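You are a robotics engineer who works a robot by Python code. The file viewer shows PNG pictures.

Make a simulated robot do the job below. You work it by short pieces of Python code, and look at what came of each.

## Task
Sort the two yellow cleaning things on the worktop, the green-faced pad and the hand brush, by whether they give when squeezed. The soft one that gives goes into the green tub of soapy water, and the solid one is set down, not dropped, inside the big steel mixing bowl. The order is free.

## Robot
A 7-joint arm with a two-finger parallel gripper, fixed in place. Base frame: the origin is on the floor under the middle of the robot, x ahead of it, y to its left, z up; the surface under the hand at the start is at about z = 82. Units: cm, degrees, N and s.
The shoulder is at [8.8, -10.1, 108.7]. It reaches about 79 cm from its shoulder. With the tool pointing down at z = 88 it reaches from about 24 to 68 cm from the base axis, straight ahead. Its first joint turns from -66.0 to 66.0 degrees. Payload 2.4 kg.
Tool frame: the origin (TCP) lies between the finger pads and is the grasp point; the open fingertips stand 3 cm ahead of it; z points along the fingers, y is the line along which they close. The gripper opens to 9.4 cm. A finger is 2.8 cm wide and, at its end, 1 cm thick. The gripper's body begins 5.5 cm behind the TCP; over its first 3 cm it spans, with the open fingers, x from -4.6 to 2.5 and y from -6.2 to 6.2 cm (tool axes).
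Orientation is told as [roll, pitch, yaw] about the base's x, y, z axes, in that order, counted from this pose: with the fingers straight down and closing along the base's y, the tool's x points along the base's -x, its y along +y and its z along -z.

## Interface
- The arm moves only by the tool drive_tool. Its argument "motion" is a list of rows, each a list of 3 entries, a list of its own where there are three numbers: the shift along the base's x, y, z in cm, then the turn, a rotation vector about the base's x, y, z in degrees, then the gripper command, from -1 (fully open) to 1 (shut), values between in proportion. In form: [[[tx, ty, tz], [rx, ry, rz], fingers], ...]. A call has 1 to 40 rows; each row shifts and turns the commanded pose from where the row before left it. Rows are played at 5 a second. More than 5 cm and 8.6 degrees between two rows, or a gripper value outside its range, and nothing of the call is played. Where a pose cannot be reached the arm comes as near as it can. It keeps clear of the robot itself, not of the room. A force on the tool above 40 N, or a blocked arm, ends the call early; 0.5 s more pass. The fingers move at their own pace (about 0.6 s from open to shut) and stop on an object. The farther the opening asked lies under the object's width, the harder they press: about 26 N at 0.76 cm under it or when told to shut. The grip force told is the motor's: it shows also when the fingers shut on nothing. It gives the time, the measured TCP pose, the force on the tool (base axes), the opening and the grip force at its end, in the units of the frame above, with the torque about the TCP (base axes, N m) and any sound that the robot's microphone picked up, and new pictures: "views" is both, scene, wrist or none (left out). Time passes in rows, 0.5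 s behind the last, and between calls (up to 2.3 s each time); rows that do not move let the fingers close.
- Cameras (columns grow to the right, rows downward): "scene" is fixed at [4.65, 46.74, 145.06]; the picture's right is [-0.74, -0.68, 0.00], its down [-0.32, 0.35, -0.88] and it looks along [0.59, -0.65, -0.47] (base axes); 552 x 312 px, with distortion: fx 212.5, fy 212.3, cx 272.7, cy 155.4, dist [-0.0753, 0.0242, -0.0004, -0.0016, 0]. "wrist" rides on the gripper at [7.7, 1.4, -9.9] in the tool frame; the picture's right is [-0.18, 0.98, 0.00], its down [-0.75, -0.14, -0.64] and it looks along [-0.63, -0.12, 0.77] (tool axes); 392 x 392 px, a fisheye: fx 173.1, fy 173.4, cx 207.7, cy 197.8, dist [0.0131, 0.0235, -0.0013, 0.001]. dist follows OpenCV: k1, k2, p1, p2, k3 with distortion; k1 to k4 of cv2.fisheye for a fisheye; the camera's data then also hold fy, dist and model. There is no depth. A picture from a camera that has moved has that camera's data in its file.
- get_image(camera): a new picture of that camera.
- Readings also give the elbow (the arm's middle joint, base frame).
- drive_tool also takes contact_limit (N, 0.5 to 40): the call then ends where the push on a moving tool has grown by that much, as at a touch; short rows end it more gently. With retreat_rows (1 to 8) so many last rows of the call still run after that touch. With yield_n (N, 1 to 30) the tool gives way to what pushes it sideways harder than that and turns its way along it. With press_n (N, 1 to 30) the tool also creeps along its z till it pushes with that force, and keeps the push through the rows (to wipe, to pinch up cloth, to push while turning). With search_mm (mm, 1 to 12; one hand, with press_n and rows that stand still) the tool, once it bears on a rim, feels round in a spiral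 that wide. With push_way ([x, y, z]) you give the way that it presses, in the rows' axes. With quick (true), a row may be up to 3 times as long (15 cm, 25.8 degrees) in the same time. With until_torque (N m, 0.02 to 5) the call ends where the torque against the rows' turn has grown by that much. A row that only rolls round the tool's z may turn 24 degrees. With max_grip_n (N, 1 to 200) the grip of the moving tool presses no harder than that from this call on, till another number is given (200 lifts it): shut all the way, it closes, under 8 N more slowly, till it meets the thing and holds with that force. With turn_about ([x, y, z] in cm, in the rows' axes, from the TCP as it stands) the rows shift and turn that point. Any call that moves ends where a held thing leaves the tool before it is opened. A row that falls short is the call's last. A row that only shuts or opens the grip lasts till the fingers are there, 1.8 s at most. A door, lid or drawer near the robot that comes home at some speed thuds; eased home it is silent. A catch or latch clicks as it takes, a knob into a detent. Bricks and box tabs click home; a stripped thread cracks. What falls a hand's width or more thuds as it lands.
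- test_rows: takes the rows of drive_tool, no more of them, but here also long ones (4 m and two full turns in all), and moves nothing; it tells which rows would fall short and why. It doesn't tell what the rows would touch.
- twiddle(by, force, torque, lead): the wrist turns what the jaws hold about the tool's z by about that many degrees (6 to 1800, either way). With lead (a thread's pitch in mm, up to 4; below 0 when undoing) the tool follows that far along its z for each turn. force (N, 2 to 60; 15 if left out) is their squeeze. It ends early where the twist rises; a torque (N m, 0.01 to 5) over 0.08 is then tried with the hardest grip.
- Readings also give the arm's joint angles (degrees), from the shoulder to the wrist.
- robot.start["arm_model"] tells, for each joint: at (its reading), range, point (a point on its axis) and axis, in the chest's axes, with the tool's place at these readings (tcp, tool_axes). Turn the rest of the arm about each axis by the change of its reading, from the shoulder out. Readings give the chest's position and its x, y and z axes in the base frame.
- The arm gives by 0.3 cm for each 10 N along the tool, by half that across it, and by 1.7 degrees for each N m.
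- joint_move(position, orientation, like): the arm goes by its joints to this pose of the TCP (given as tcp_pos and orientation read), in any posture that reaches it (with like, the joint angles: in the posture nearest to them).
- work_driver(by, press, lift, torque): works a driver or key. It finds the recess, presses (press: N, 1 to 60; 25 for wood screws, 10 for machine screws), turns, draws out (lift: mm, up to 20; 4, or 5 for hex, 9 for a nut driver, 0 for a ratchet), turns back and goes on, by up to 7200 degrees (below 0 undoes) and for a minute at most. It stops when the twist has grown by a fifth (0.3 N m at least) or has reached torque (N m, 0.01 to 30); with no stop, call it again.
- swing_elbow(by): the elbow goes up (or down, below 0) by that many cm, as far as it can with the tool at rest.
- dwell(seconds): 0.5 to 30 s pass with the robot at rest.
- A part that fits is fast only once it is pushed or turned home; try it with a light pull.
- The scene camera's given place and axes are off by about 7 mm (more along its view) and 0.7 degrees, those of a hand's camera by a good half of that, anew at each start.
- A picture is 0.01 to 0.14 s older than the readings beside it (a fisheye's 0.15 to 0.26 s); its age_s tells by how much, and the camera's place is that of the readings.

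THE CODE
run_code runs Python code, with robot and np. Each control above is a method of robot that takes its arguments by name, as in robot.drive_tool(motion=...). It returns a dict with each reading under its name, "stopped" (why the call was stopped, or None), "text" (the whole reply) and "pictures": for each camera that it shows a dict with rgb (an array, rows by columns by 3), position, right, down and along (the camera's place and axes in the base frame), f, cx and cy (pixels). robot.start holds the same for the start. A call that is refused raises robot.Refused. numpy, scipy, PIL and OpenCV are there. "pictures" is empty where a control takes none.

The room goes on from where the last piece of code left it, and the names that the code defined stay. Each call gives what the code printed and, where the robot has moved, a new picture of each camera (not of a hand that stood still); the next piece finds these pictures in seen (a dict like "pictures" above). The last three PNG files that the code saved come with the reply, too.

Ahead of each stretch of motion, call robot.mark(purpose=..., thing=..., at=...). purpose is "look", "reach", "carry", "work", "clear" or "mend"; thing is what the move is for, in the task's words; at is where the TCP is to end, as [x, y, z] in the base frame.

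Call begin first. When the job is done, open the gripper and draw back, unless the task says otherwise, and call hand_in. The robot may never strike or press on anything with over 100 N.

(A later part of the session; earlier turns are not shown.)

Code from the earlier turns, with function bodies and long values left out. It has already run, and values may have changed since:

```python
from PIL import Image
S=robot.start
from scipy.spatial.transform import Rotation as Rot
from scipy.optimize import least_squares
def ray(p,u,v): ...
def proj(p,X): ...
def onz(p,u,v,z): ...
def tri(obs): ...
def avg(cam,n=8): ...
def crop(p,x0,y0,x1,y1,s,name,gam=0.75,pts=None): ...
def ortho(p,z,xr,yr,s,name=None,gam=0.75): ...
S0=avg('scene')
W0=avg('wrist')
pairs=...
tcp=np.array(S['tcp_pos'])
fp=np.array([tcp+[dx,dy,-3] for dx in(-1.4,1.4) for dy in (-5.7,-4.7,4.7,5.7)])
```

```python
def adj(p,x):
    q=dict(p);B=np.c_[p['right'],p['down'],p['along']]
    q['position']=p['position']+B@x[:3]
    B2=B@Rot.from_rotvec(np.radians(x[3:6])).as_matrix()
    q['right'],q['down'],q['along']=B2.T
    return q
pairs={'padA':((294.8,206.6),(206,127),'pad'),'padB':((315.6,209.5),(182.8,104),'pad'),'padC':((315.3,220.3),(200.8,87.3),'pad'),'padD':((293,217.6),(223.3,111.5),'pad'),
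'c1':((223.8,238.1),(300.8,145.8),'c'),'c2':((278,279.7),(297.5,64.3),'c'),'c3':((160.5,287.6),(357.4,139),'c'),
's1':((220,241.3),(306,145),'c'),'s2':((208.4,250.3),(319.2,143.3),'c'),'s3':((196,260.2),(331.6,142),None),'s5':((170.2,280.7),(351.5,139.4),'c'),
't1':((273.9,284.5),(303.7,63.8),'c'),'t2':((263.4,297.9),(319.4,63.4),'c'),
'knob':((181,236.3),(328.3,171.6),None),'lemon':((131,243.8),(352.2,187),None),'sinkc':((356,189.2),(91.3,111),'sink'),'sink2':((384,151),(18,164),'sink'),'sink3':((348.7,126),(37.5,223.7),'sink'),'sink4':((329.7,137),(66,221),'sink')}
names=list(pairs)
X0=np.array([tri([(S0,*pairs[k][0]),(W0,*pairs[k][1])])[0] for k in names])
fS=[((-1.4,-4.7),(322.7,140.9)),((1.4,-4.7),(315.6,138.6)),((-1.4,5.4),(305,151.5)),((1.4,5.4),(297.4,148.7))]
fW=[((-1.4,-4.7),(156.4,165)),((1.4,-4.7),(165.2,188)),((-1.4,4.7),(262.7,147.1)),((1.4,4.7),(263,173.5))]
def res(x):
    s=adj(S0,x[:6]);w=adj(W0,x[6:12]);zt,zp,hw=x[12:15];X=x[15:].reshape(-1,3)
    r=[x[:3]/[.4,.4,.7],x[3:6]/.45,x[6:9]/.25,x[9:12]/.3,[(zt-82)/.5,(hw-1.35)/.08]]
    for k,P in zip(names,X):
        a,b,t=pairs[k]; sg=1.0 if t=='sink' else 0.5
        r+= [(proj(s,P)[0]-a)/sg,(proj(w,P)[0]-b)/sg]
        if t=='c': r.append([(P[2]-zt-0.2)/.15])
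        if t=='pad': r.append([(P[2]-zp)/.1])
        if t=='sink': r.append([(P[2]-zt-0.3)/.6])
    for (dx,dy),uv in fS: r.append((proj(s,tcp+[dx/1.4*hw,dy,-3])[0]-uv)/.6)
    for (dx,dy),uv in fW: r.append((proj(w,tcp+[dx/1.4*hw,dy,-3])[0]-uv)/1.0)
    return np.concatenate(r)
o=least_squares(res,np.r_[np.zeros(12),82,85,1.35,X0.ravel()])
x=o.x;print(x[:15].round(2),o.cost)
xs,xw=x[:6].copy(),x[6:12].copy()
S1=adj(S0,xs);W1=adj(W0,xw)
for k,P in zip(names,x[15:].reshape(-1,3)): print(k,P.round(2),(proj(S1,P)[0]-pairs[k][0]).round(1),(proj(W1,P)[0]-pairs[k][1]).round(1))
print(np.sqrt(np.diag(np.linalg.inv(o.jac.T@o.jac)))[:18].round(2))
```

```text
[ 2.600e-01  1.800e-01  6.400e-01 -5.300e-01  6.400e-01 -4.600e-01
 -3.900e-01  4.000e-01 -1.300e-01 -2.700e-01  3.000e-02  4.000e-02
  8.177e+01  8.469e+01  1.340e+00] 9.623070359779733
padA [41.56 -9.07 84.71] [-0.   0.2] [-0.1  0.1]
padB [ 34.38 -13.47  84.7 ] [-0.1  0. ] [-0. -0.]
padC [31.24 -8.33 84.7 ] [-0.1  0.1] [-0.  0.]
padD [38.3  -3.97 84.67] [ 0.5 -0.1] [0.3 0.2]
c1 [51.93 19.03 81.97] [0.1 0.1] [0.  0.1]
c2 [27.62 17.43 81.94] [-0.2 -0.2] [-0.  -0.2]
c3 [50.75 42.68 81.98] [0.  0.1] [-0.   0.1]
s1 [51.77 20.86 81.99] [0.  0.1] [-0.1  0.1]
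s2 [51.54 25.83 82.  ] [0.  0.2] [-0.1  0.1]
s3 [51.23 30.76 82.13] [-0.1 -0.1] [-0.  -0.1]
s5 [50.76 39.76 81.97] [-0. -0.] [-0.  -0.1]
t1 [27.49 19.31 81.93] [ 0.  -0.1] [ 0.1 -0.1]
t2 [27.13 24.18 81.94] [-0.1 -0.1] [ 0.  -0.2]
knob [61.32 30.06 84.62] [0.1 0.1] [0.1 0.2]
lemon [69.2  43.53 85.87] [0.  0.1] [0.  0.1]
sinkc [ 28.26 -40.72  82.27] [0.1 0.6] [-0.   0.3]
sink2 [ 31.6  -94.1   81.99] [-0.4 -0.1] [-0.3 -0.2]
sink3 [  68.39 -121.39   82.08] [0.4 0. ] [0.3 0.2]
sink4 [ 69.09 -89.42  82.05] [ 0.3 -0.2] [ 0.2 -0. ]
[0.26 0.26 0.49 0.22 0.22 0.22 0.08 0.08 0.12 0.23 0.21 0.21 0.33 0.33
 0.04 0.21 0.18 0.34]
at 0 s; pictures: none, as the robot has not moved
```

```python
def circfit(obs,x0):
    def r(x):
        out=[]
        for p,pts in obs:
            for u,v in pts:
                P=onz(p,u,v,x[2]); out.append(np.hypot(*(P[:2]-x[:2]))-x[3])
        return out
    o=least_squares(r,x0); return o.x,np.round(o.fun,2)
def circ(c,n=60):
    a=np.linspace(0,2*np.pi,n,endpoint=False); return np.c_[c[0]+c[3]*np.cos(a),c[1]+c[3]*np.sin(a),np.full(n,c[2])]
tubS=[(172.5,209),(175,203),(182,197),(190,193.7),(198,192.7),(206,194),(211.5,198),(213.2,202),(211,209),(204,215),(196,218.7),(188,220),(180,219),(175,215.5)]
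tubW=[(306,178.3),(312,179.5),(318,183),(321.7,188),(322.5,193),(321,198)]
tub,e=circfit([(S1,tubS),(W1,tubW)],[69,21,88,7.5]);print(tub.round(2),e)
bowlS=[(249.6,158),(252,153),(260,148.7),(270,146.6),(280,146.8),(290,149.6),(298,154.5),(301.2,160),(298,166),(290,171),(278,173.3),(266,172.6),(256,168.3),(251,163)]
bowlW=[(166,182.8),(172,181.8),(185,182.3),(195,185),(205,190),(214,197),(220,205),(223,214),(222.7,219)]
bowl,e=circfit([(S1,bowlS),(W1,bowlW)],[62,-20,94,12]);print(bowl.round(2),e)
crop(S1,160,135,320,265,8,'a.png',pts=proj(S1,np.r_[circ(tub),circ(bowl)]));crop(W1,140,150,360,260,6,'b.png',pts=proj(W1,np.r_[circ(tub),circ(bowl)]))
ims=[]
for z in (84.5,85.5,87.5,88.5):
    ims.append(np.vstack([ortho(S1,z,(16,36),(-40,-16),16),ortho(W1,z,(16,36),(-40,-16),16)]))
Image.fromarray(np.hstack(ims)).save('c.png')
```

```text
[69.53 19.99 87.31  7.86] [-0.06  0.06  0.17  0.2   0.05 -0.1  -0.26 -0.21 -0.19 -0.25 -0.1  -0.05
 -0.02 -0.2   0.95  0.34 -0.15 -0.14  0.01 -0.03]
[ 63.08 -20.96  94.21  12.61] [-0.32  0.11  0.19  0.4   0.32 -0.29 -0.39 -0.12 -0.27  0.1   0.33  0.48
 -0.13 -0.53  0.01  0.11  0.17  0.11 -0.03 -0.08 -0.09 -0.01 -0.06]
at 0 s; pictures: a.png, b.png, c.png
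```

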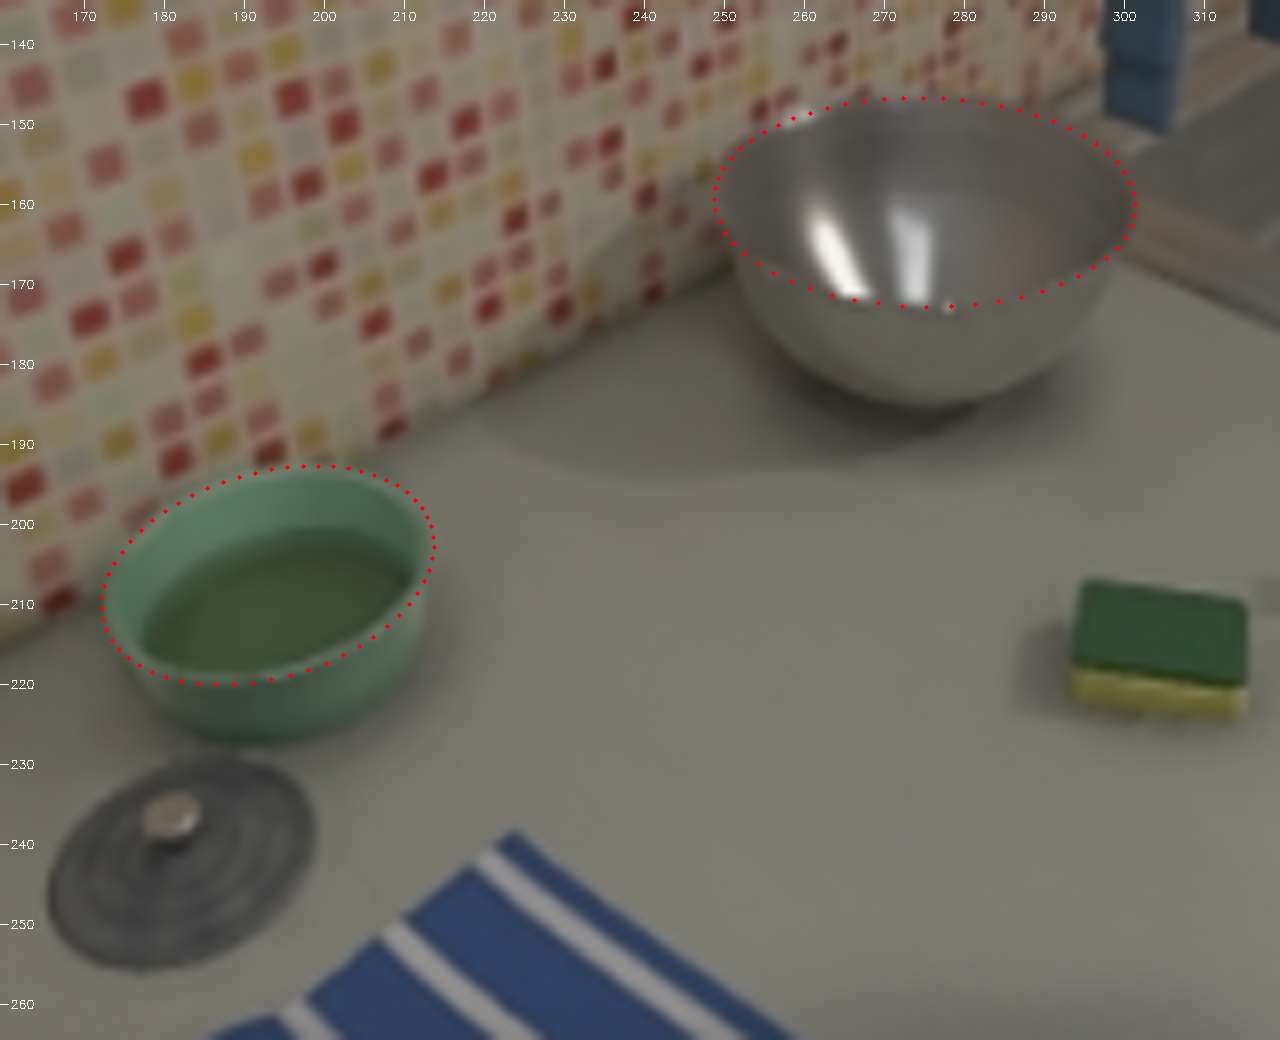

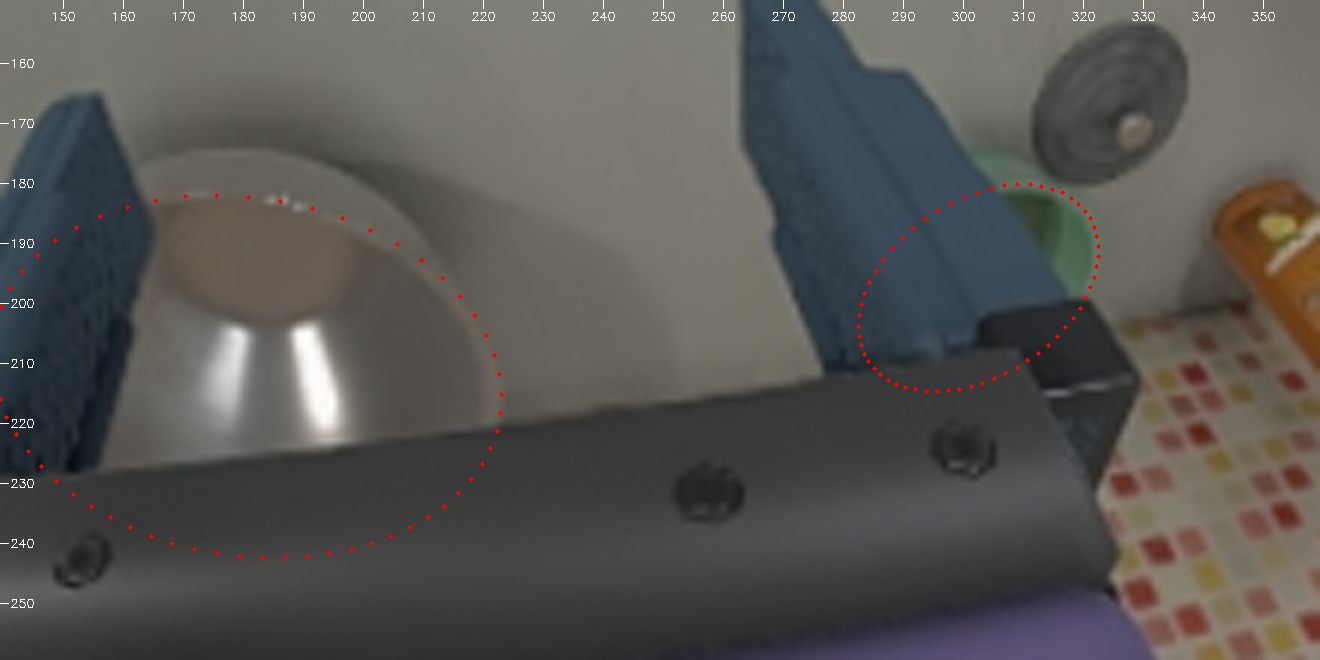

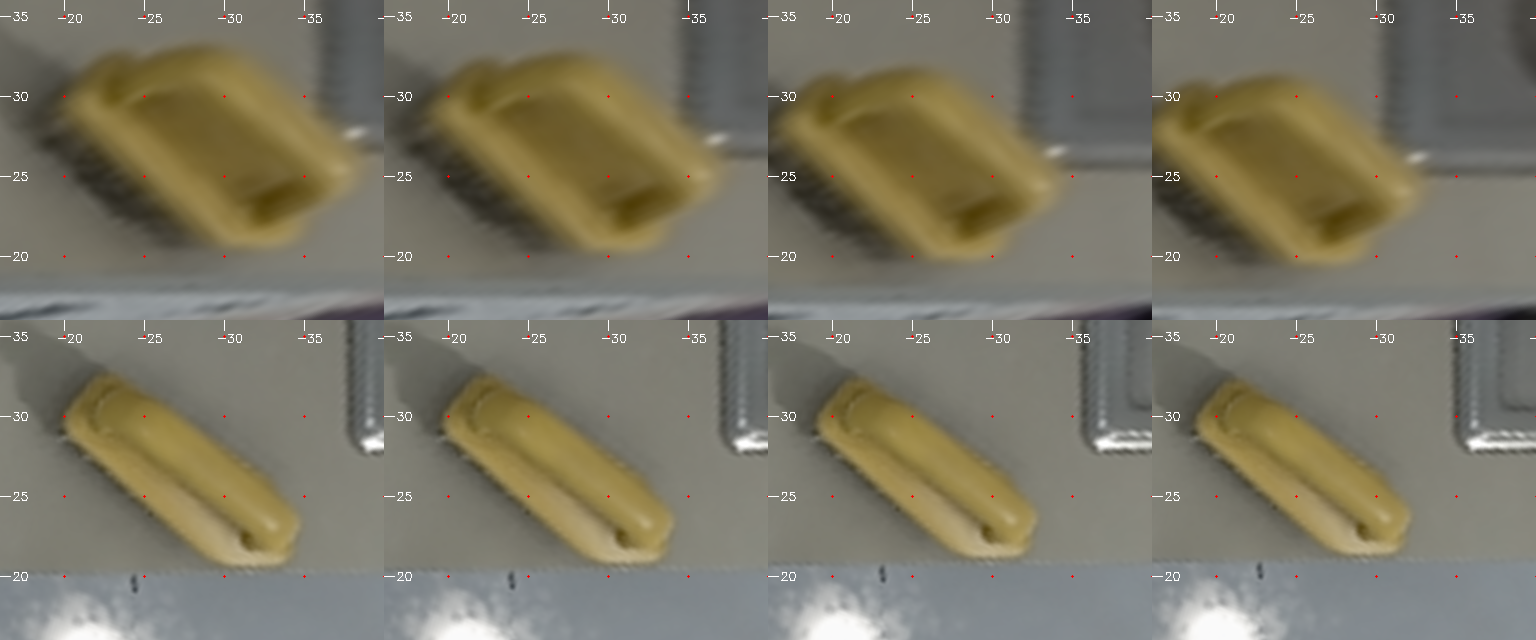

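```python
from scipy.interpolate import CubicSpline, PchipInterpolator
from scipy.spatial.transform import Slerp
def R_(o): return Rot.from_euler('xyz',o,degrees=True)
cur={'p':np.array(S['tcp_pos'],float),'R':R_(S['orientation']),'g':-1.0}
def gcmd(w): return 1-2*w/9.4
def plan(wps,R1=None,g1=None,vmax=4.0,wmax=7.0,rspan=(0,1),gspan=(0,1),start=None,nmin=3):
    st=start or cur
    P=np.vstack([st['p']]+[np.array(w,float) for w in wps])
    d=np.r_[0,np.cumsum(np.linalg.norm(np.diff(P,axis=0),axis=1)+1e-6)]
    sp=PchipInterpolator(d/d[-1],P); uu=np.linspace(0,1,400); Q=sp(uu)
    L=np.r_[0,np.cumsum(np.linalg.norm(np.diff(Q,axis=0),axis=1)+1e-9)]
    R0=st['R']; R1=R0 if R1 is None else R1; rv=(R1*R0.inv()).as_rotvec()
    g0=st['g']; g1=g0 if g1 is None else g1
    for n in range(nmin,41):
        t=np.linspace(0,1,n+1); a=min(0.5,3.5/n)
        tt=np.linspace(0,1,1001); v=np.minimum(1,np.minimum(tt,1-tt)/a); v=np.sin(v*np.pi/2)**1.5; s=np.cumsum(v); s=(s-s[0])/(s[-1]-s[0]); s=np.interp(t,tt,s)
        pos=sp(np.interp(s*L[-1],L,uu))
        f=np.clip((s-rspan[0])/(rspan[1]-rspan[0]),0,1)
        if rspan!=(0,1): f=0.5*f+0.5*f*f*(3-2*f)
        dp=np.diff(pos,axis=0); dr=np.degrees(np.outer(np.diff(f),rv))
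        if np.linalg.norm(dp,axis=1).max()<=vmax and np.linalg.norm(dr,axis=1).max()<=wmax: break
    gg=g0+(g1-g0)*np.clip((s[1:]-gspan[0])/(gspan[1]-gspan[0]),0,1)
    rows=[[dp[i].round(3).tolist(),dr[i].round(3).tolist(),float(round(gg[i],3))] for i in range(n)]
    return rows,{'p':P[-1],'R':R1,'g':g1}
def show(r):
    print(r['text'])
def run(rows,end,**kw):
    global cur,last
    r=robot.drive_tool(motion=rows,**kw); last=r; show(r)
    cur={'p':np.array(r['tcp_pos'],float),'R':R_(r['orientation']),'g':end['g']}
    if not r['stopped'] and np.linalg.norm(cur['p']-end['p'])<0.25: cur=dict(end)
    return r
def trow(seq):
    st=dict(cur);rows=[]
    for p,R in seq:
        rows.append([(np.array(p)-st['p']).tolist(),np.degrees((R*st['R'].inv()).as_rotvec()).tolist(),st['g']]); st={'p':np.array(p,float),'R':R,'g':st['g']}
    return robot.test_rows(motion=rows)
Rp=R_([0,0,31.6])
for lean in (0,10,15,20):
    Rt=R_([0,-lean,16])
    print(lean,trow([((36.4,-8.7,85.4),Rp),((40,-5,97),Rp),((66,18,97),Rt),((69.5,20,87.5),Rt)])['text'])
print(trow([((26.5,-27.2,100),R_([0,0,51])),((26.5,-27.2,87),R_([0,0,51])),((30,-27.2,104),R_([0,0,51])),((63,-21,104),R_([0,0,0])),((63,-21,87),R_([0,0,0]))])['text'])
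# water level & wall
watS=[(177,214),(180,209),(187,204),(195,201.2),(202,200.6),(208,202.5),(211,205.5)]
for z in (82.3,83,83.5,84,84.5,85): print(z,[round(float(np.hypot(*(onz(S1,u,v,z)[:2]-tub[:2]))),1) for u,v in watS])
print([onz(S1,u,v,81.8).round(1) for u,v in [(165,213),(220,184),(245,172)]])
```

```text
0 would fall short: row 4 (row 4: the arm can't take that pose from this posture; short by 7.0 cm and 0.0 degrees; no clear posture reaches the last pose from here; it does with the tool turned by [4.0, -14.0, 0.0] degrees about the base axes)
10 every row is in reach
15 every row is in reach
20 every row is in reach
every row is in reach
82.3 [7.7, 8.2, 8.5, 8.7, 8.7, 8.1, 7.5]
83 [7.3, 7.5, 7.6, 7.8, 7.9, 7.5, 7.1]
83.5 [7.1, 7.1, 7.0, 7.2, 7.3, 7.1, 6.9]
84 [6.9, 6.7, 6.4, 6.5, 6.8, 6.8, 6.7]
84.5 [6.7, 6.3, 5.9, 5.9, 6.3, 6.5, 6.6]
85 [6.6, 6.0, 5.3, 5.3, 5.8, 6.2, 6.6]
[array([80.1, 28.1, 81.8]), array([80.2,  0.3, 81.8]), array([ 79.4, -15.3,  81.8])]
at 0 s; pictures: scene, wrist
```

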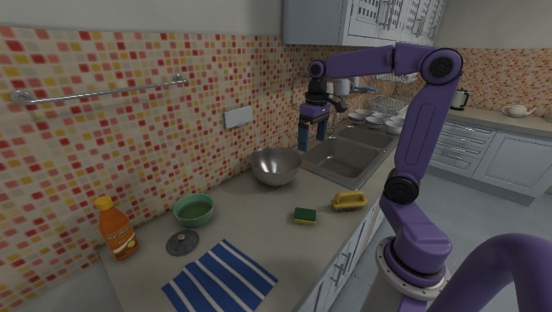

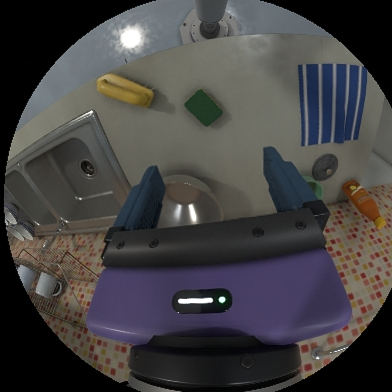

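```python
robot.mark(purpose="reach",thing="green-faced pad",at=[36.4,-8.7,85.4])
rows,end=plan([(36.4,-8.7,92)],R1=Rp)
print(len(rows))
r=run(rows,end)
W=adj(avg('wrist',4),xw); Wp=W
padc=np.array([[41.56,-9.07,84.7],[34.38,-13.47,84.7],[31.24,-8.33,84.7],[38.3,-3.97,84.7]])
crop(W,20,20,372,260,4,'a.png',pts=proj(W,padc));
ortho(W,84.7,(25,48),(-20,3),30,'b.png');
```

```text
10
t: 2.4
tcp_pos: [36.35, -8.62, 91.91]
orientation: [0.1, 0.2, 31.3]
ft_force: [0.5, -0.1, -0.6]
moment: [0.0, 0.01, 0.02]
opening: 9.4
finger_force: 0.1
joint angles: [52.9, -57.2, 29.6, 130.2, -0.1, 20.5, -27.0]
elbow: [24.57, -9.5, 136.02]
joints allow a turn about the tool's z of: [210.0, -140.0]
chest position: [-0.03, 0.03, 112.01]
chest axes: [[1.0, 0.0, 0.0], [0.0, 1.0, 0.0], [0.0, 0.0, 1.0]]
at 2 s; pictures: scene, wrist, a.png, b.png
```

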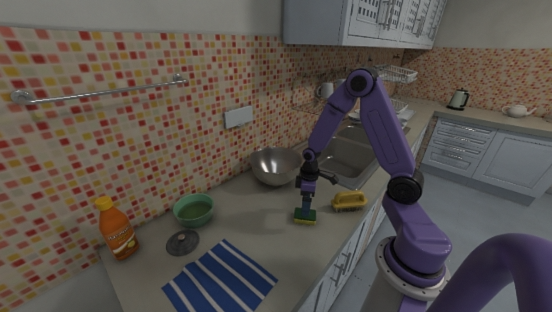

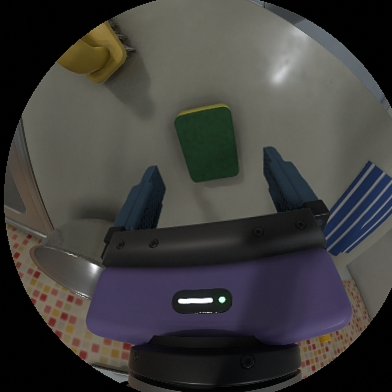

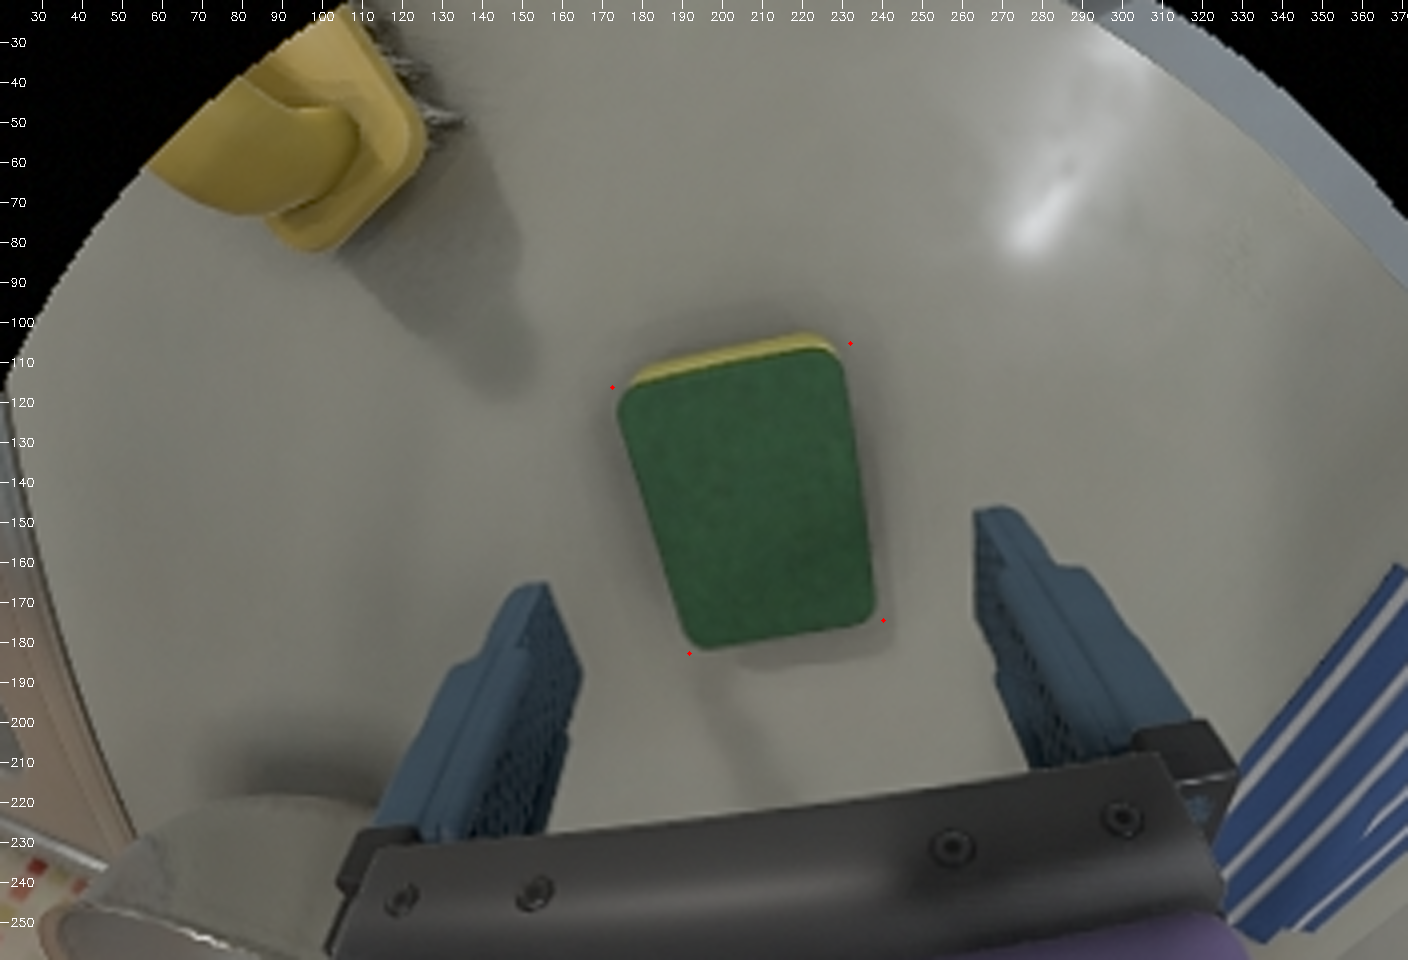

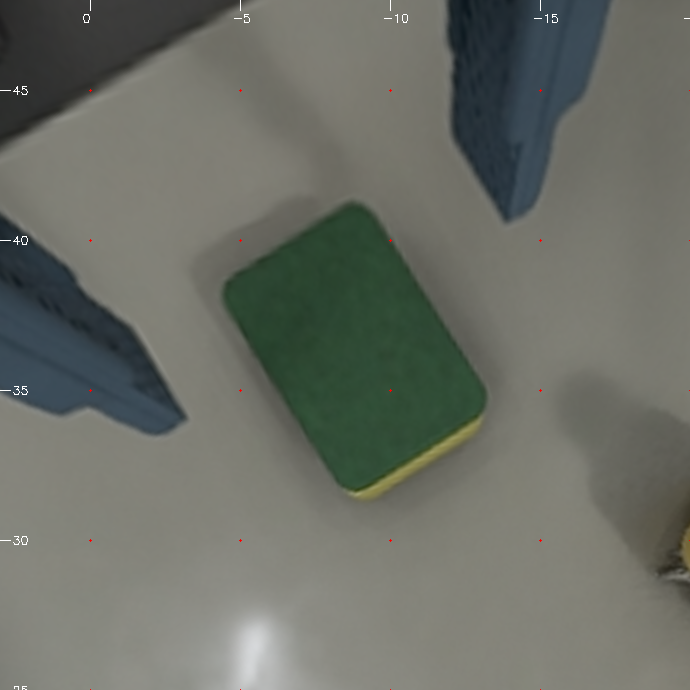

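```python
rows,end=plan([(36.45,-8.8,85.45)],g1=gcmd(7.8),vmax=2.0)
r=run(rows,end)
Z=[0,0,0]
if not r['stopped']:
    robot.mark(purpose="work",thing="green-faced pad (squeeze to feel whether it gives)",at=[36.45,-8.8,85.45])
    sq=[]
    for f in (3,15):
        r=robot.drive_tool(motion=[[Z,Z,1]]*2,max_grip_n=f,views='wrist'); print(f,r['t'],r['opening'],r['finger_force'],r['ft_force'],r['stopped'])
        sq.append(crop(r['pictures']['wrist'],110,110,330,270,4,None))
    cur['g']=1.0
    Image.fromarray(np.hstack(sq)).save('a.png')
```

```text
t: 4.0
tcp_pos: [36.4, -8.78, 85.35]
orientation: [0.1, -0.1, 31.4]
ft_force: [0.2, 0.2, -0.9]
moment: [0.02, -0.01, 0.01]
opening: 7.82
finger_force: 0.1
joint angles: [53.0, -56.8, 43.4, 128.3, 1.8, 8.3, -29.5]
elbow: [29.95, -9.21, 131.26]
joints allow a turn about the tool's z of: [360.0, -150.0]
chest position: [-0.03, 0.03, 112.01]
chest axes: [[1.0, 0.0, 0.0], [0.0, 1.0, 0.0], [0.0, 0.0, 1.0]]
3 6.6 5.69 2.7 [0.2, -0.2, -0.2] None
15 8.0 4.28 7.1 [0.3, -0.7, 0.9] None
at 8 s; pictures: scene, wrist, a.png
```

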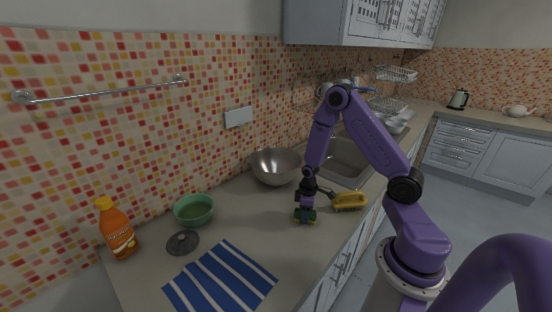

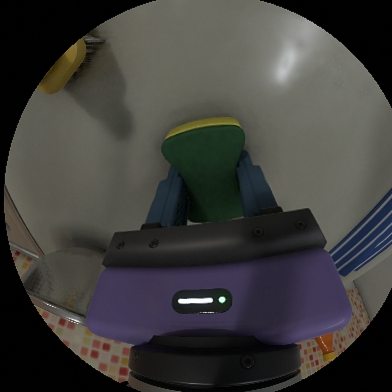

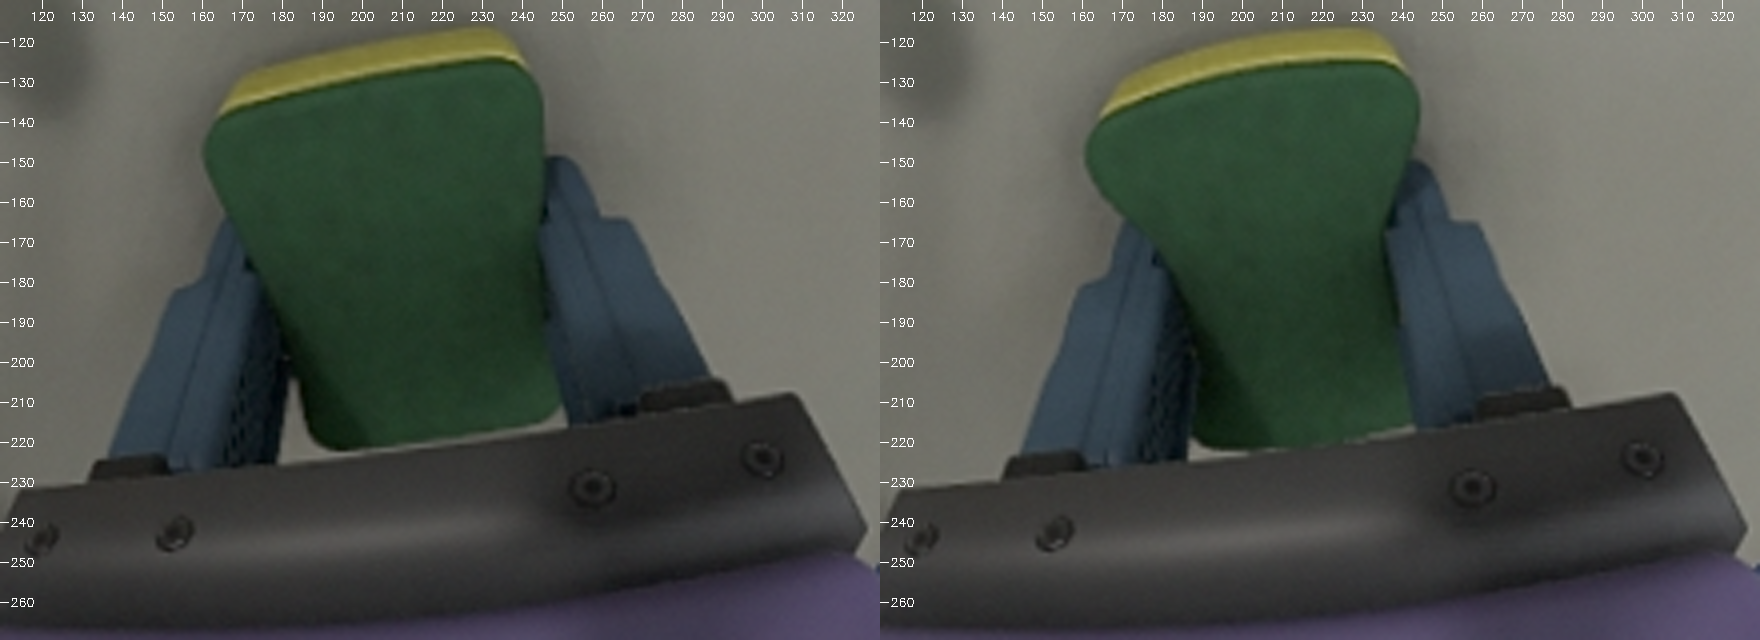

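```python
Rt=R_([0,-13,20])
rows,end=plan([(37.5,-7.8,90.5),(44,-2,95.5),(60,12,96.5),(68.3,19.5,93.5)],R1=Rt,rspan=(0.08,0.95))
st=end
rows2,end2=plan([(69.0,19.85,87.0)],start=st,vmax=2)
t=robot.test_rows(motion=rows+rows2);print(len(rows),t['text'])
if 'every row' in t['text']:
    robot.mark(purpose="carry",thing="green-faced pad (soft) into the green tub",at=[69.0,19.85,87.0])
    r=run(rows,end,max_grip_n=7)
    W=adj(avg('wrist',4),xw); Wt=W; Sx=adj(avg('scene',4),xs)
    crop(W,60,60,360,290,4,'a.png',pts=proj(W,circ(tub)));crop(Sx,150,140,290,260,8,'b.png');
```

```text
16 every row is in reach
t: 11.7
tcp_pos: [68.46, 19.51, 93.5]
orientation: [0.1, -12.8, 20.0]
ft_force: [-0.8, 0.7, 0.5]
moment: [-0.01, 0.0, 0.02]
opening: 4.05
finger_force: 6.6
joint angles: [3.7, -24.1, 69.5, 41.1, -0.1, 56.6, 0.3]
elbow: [39.84, 9.13, 119.66]
joints allow a turn about the tool's z of: [180.0, -170.0]
chest position: [-0.03, 0.03, 112.01]
chest axes: [[1.0, 0.0, 0.0], [0.0, 1.0, 0.0], [0.0, 0.0, 1.0]]
at 12 s; pictures: scene, wrist, a.png, b.png
```

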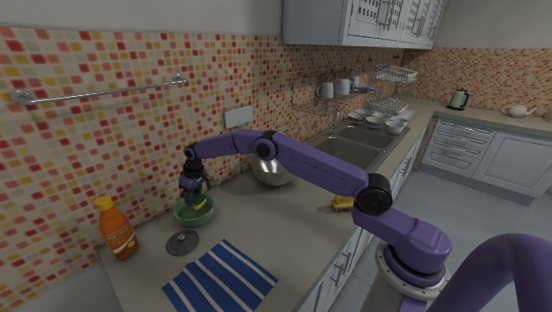

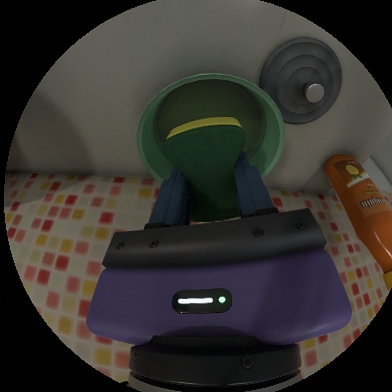

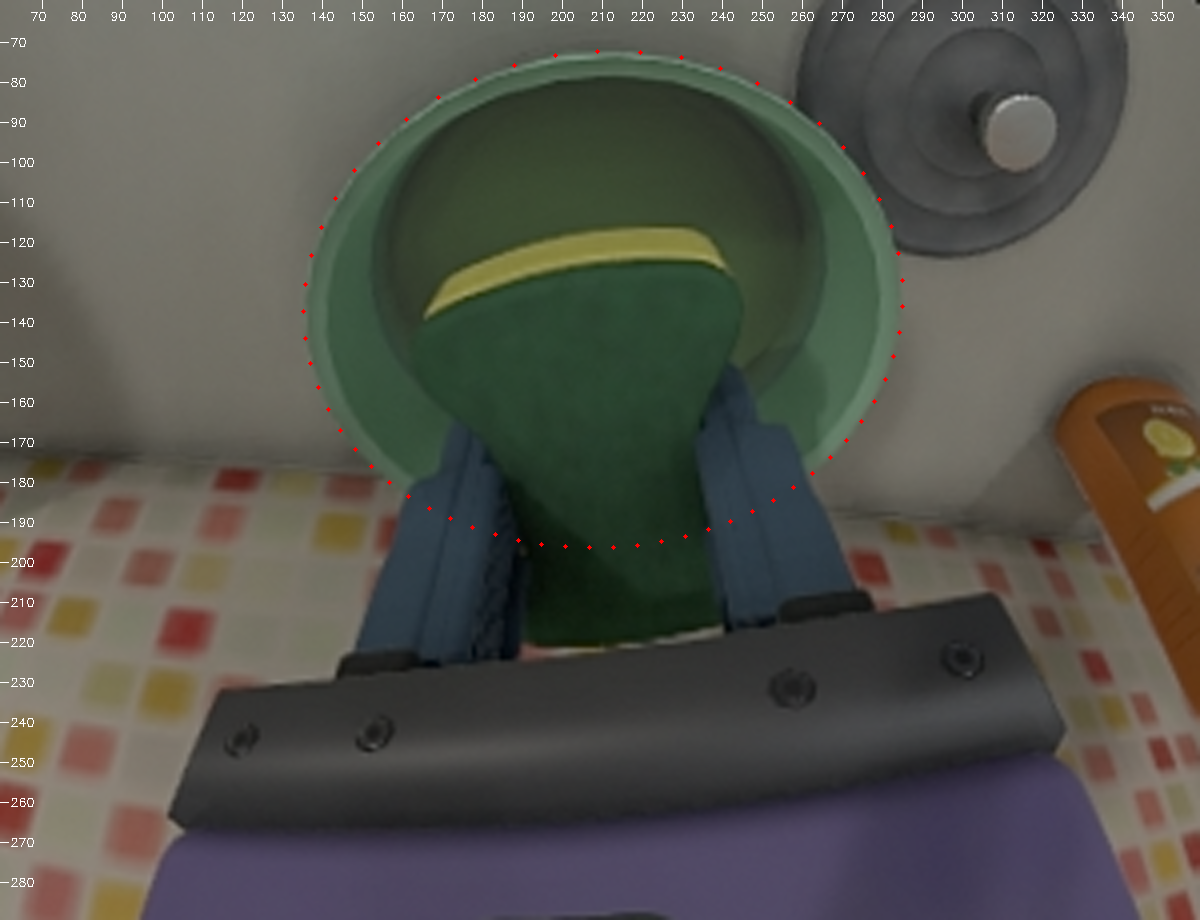

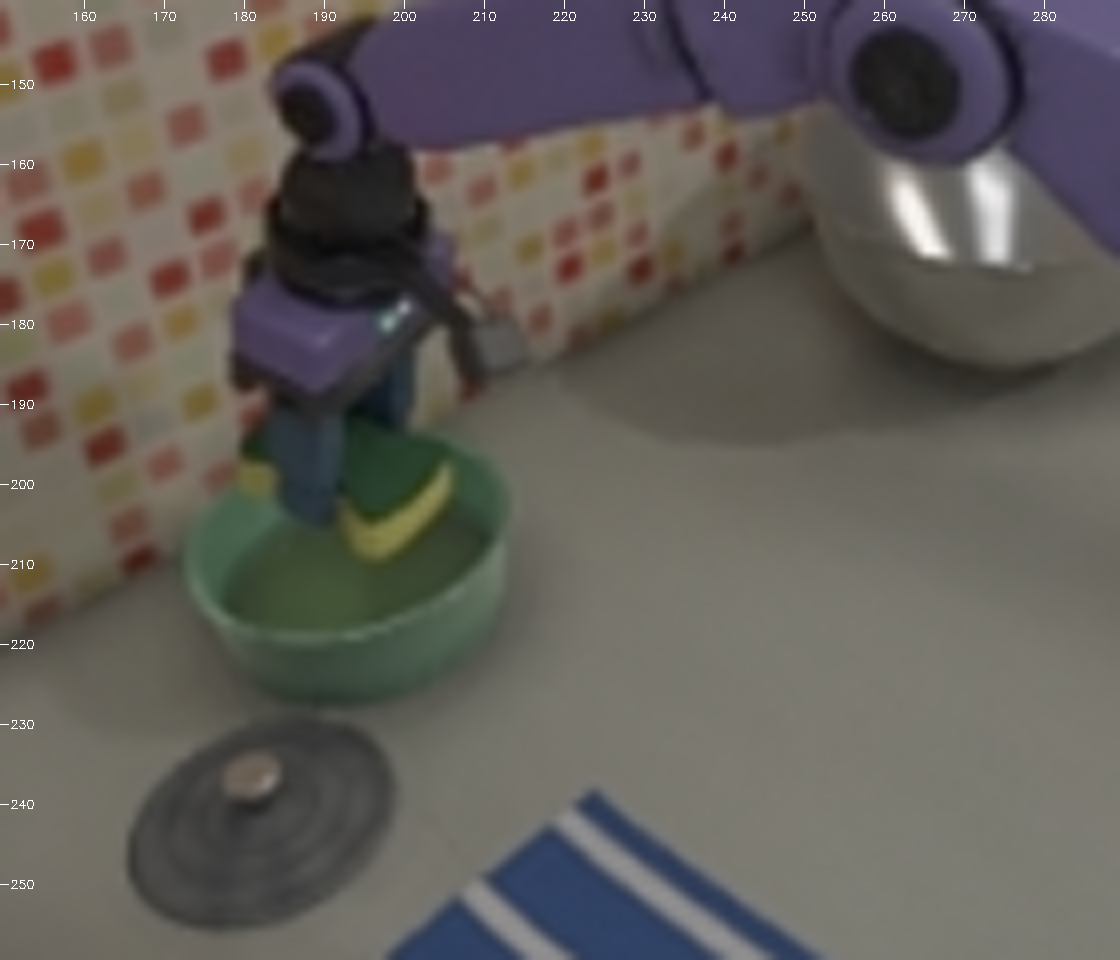

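```python
rows,end=plan([(69.0,19.85,87.0)],vmax=1.6)
r=run(rows,end)
W=adj(avg('wrist',3),xw); Sx=adj(avg('scene',3),xs)
crop(W,60,60,360,290,4,'a.png',pts=proj(W,circ(tub)));crop(Sx,150,140,290,260,8,'b.png');
```

```text
t: 13.5
tcp_pos: [68.94, 19.93, 87.0]
orientation: [0.1, -12.9, 20.0]
ft_force: [-0.1, 0.5, 0.6]
moment: [-0.01, -0.01, -0.01]
opening: 4.05
finger_force: 6.8
joint angles: [2.2, -22.4, 79.5, 34.2, 0.0, 53.4, 0.1]
elbow: [40.85, 9.24, 114.57]
joints allow a turn about the tool's z of: [180.0, -170.0]
chest position: [-0.03, 0.03, 112.01]
chest axes: [[1.0, 0.0, 0.0], [0.0, 1.0, 0.0], [0.0, 0.0, 1.0]]
at 13 s; pictures: scene, wrist, a.png, b.png
```

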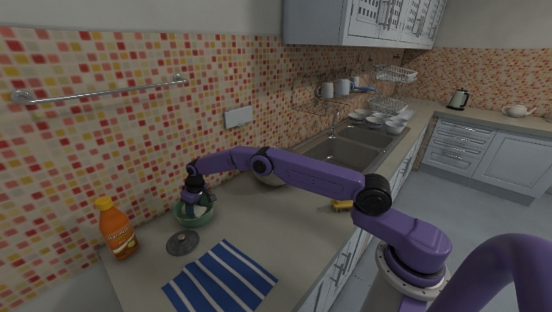

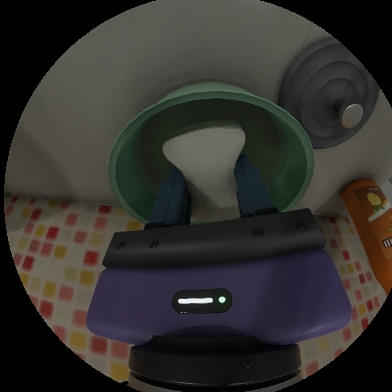

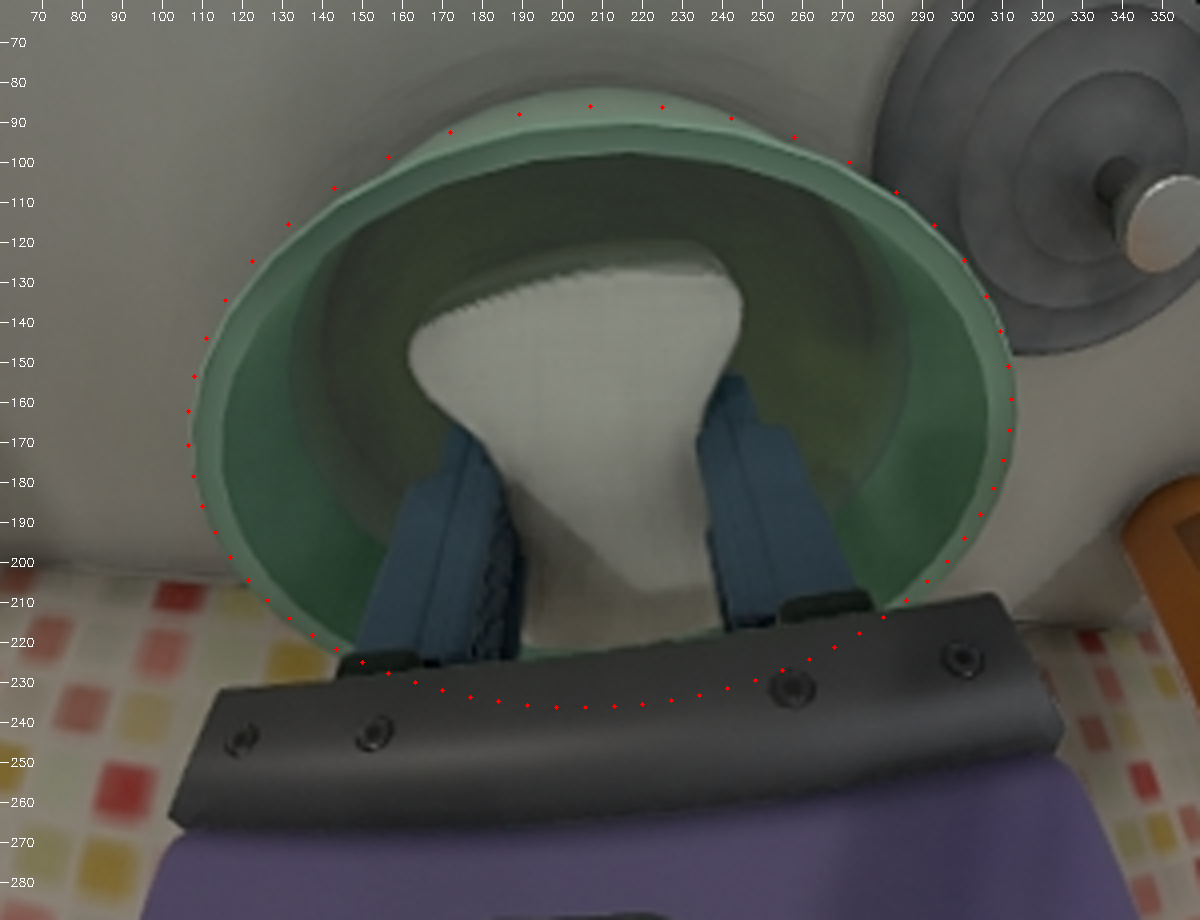

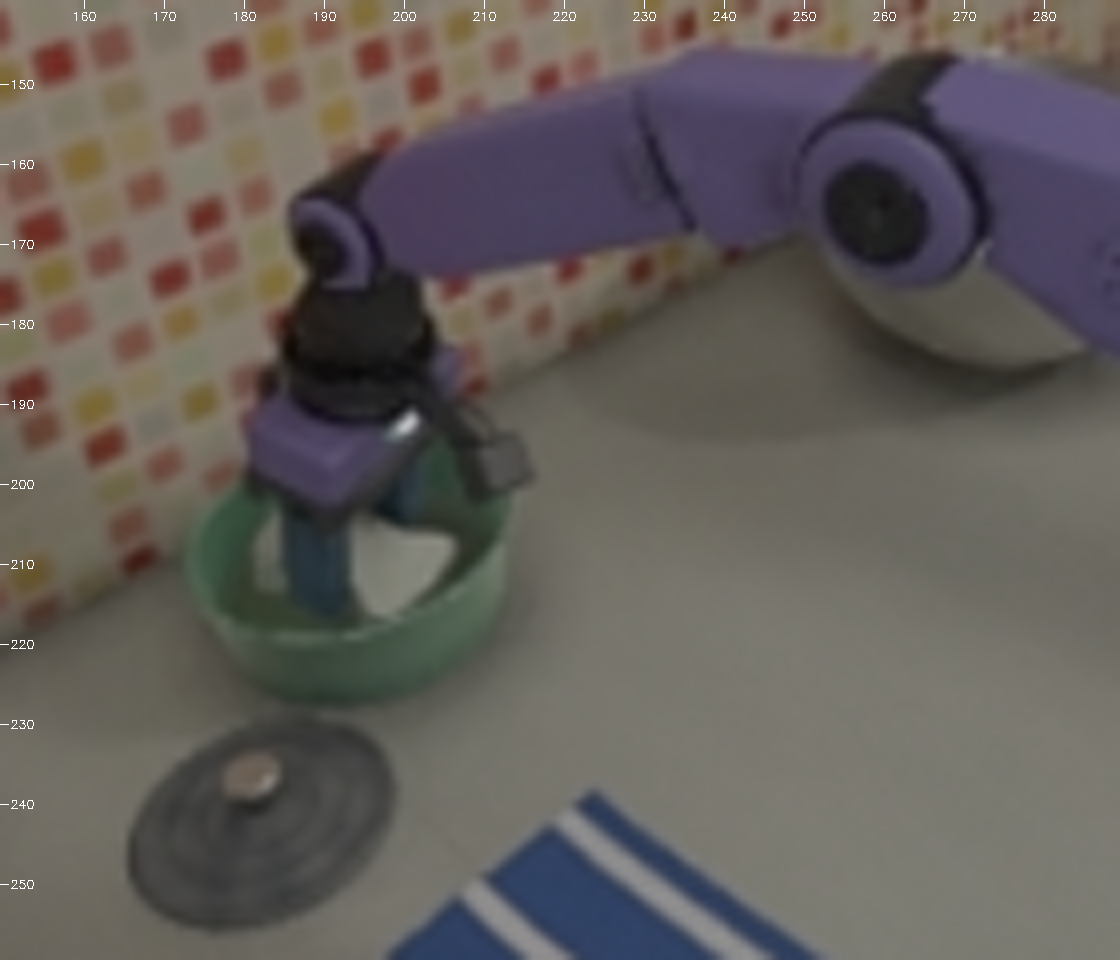

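```python
def bpts(c,ang,L,Wd,z):
    a=np.radians(ang);u=np.array([np.cos(a),np.sin(a)]);v=np.array([-u[1],u[0]])
    out=[]
    for s in np.linspace(-1,1,9):
        for t in ((-1,1) if Wd>0 else (0,)): out.append([*(np.array(c)+u*s*L/2+v*t*Wd/2),z])
    return np.array(out)
B=np.r_[bpts((26.5,-27.2),50.8,15,4.8,84.5),bpts((26.5,-27.2),50.8,10,0,89)]
a=crop(S1,320,180,380,220,12,None,pts=proj(S1,B));b=crop(W1,90,68,162,116,10,None,pts=proj(W1,B))
Image.fromarray(np.hstack([a,b])).save('a.png')
crop(Wp,40,5,150,95,8,'b.png',pts=proj(Wp,B))
Rb=R_([0,0,51])
st=dict(cur);st['g']=gcmd(7.6)
rows,end=plan([(68.0,19.6,92.5),(62,14,99),(36,-16,101),(26.8,-26.9,97)],R1=Rb,rspan=(0.08,0.95),start=st,vmax=4.5)
rows2,_=plan([(26.5,-27.2,88.5)],start=end)
print(len(rows),robot.test_rows(motion=rows+rows2)['text'])
```

```text
19 every row is in reach
at 13 s; pictures: scene, wrist, a.png, b.png
```

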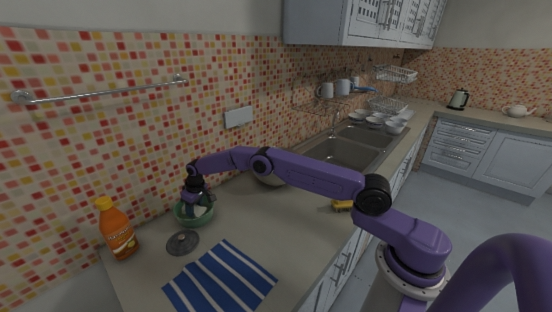

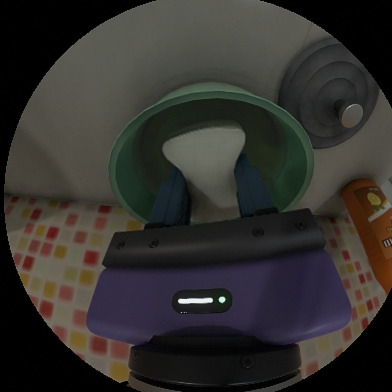

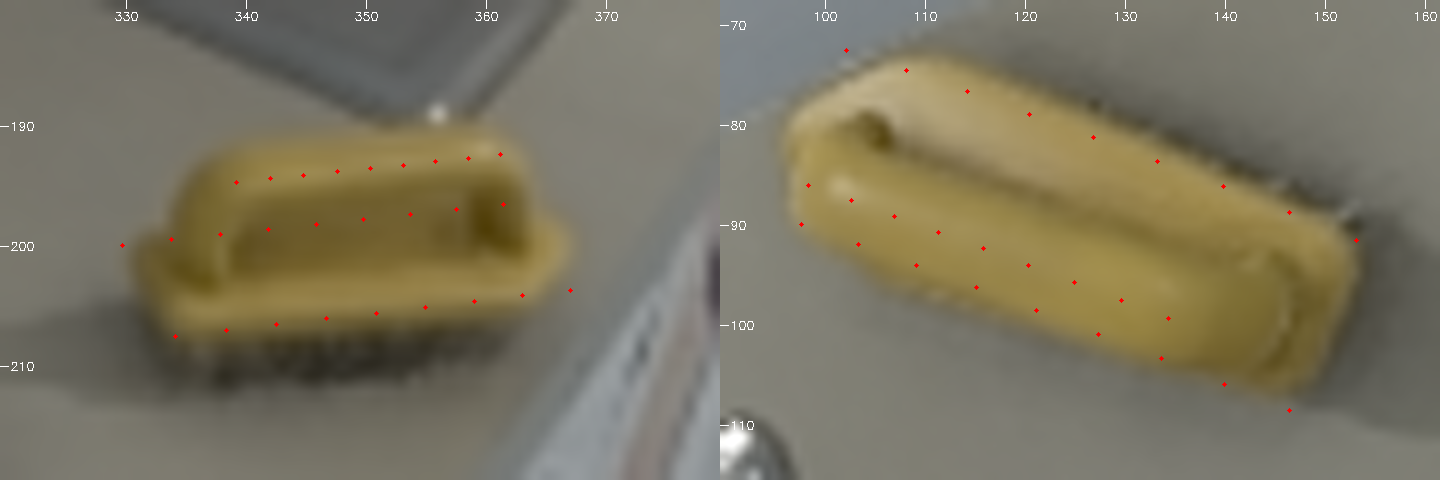

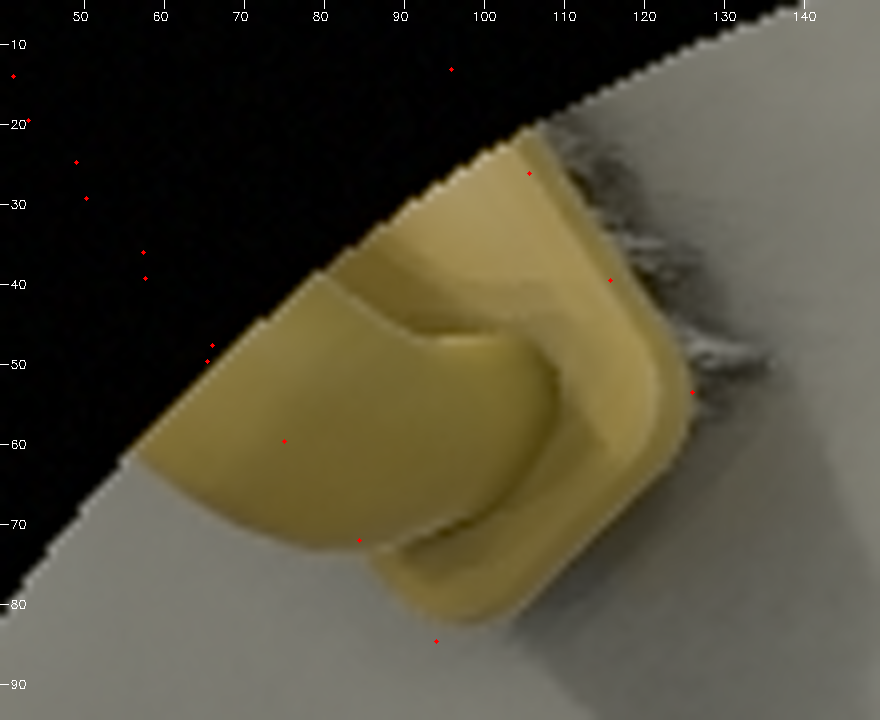

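```python
robot.mark(purpose="clear",thing="green-faced pad in the green tub",at=[69.0,19.85,87.0])
r=robot.drive_tool(motion=[[Z,Z,gcmd(7.6)]]);show(r);cur['g']=gcmd(7.6)
W=adj(avg('wrist',3),xw)
crop(W,60,60,360,290,4,'a.png');
```

```text
t: 14.2
tcp_pos: [68.94, 19.92, 87.0]
orientation: [0.1, -12.9, 20.0]
ft_force: [0.1, -0.4, -0.7]
mean force: [0.02, 0.07, 0.15]
moment: [-0.01, -0.02, 0.0]
opening: 7.53
finger_force: 0.0
joint angles: [2.2, -22.4, 79.5, 34.2, 0.0, 53.4, 0.1]
elbow: [40.85, 9.24, 114.57]
joints allow a turn about the tool's z of: [180.0, -170.0]
chest position: [-0.03, 0.03, 112.01]
chest axes: [[1.0, 0.0, 0.0], [0.0, 1.0, 0.0], [0.0, 0.0, 1.0]]
at 14 s; pictures: scene, wrist, a.png
```

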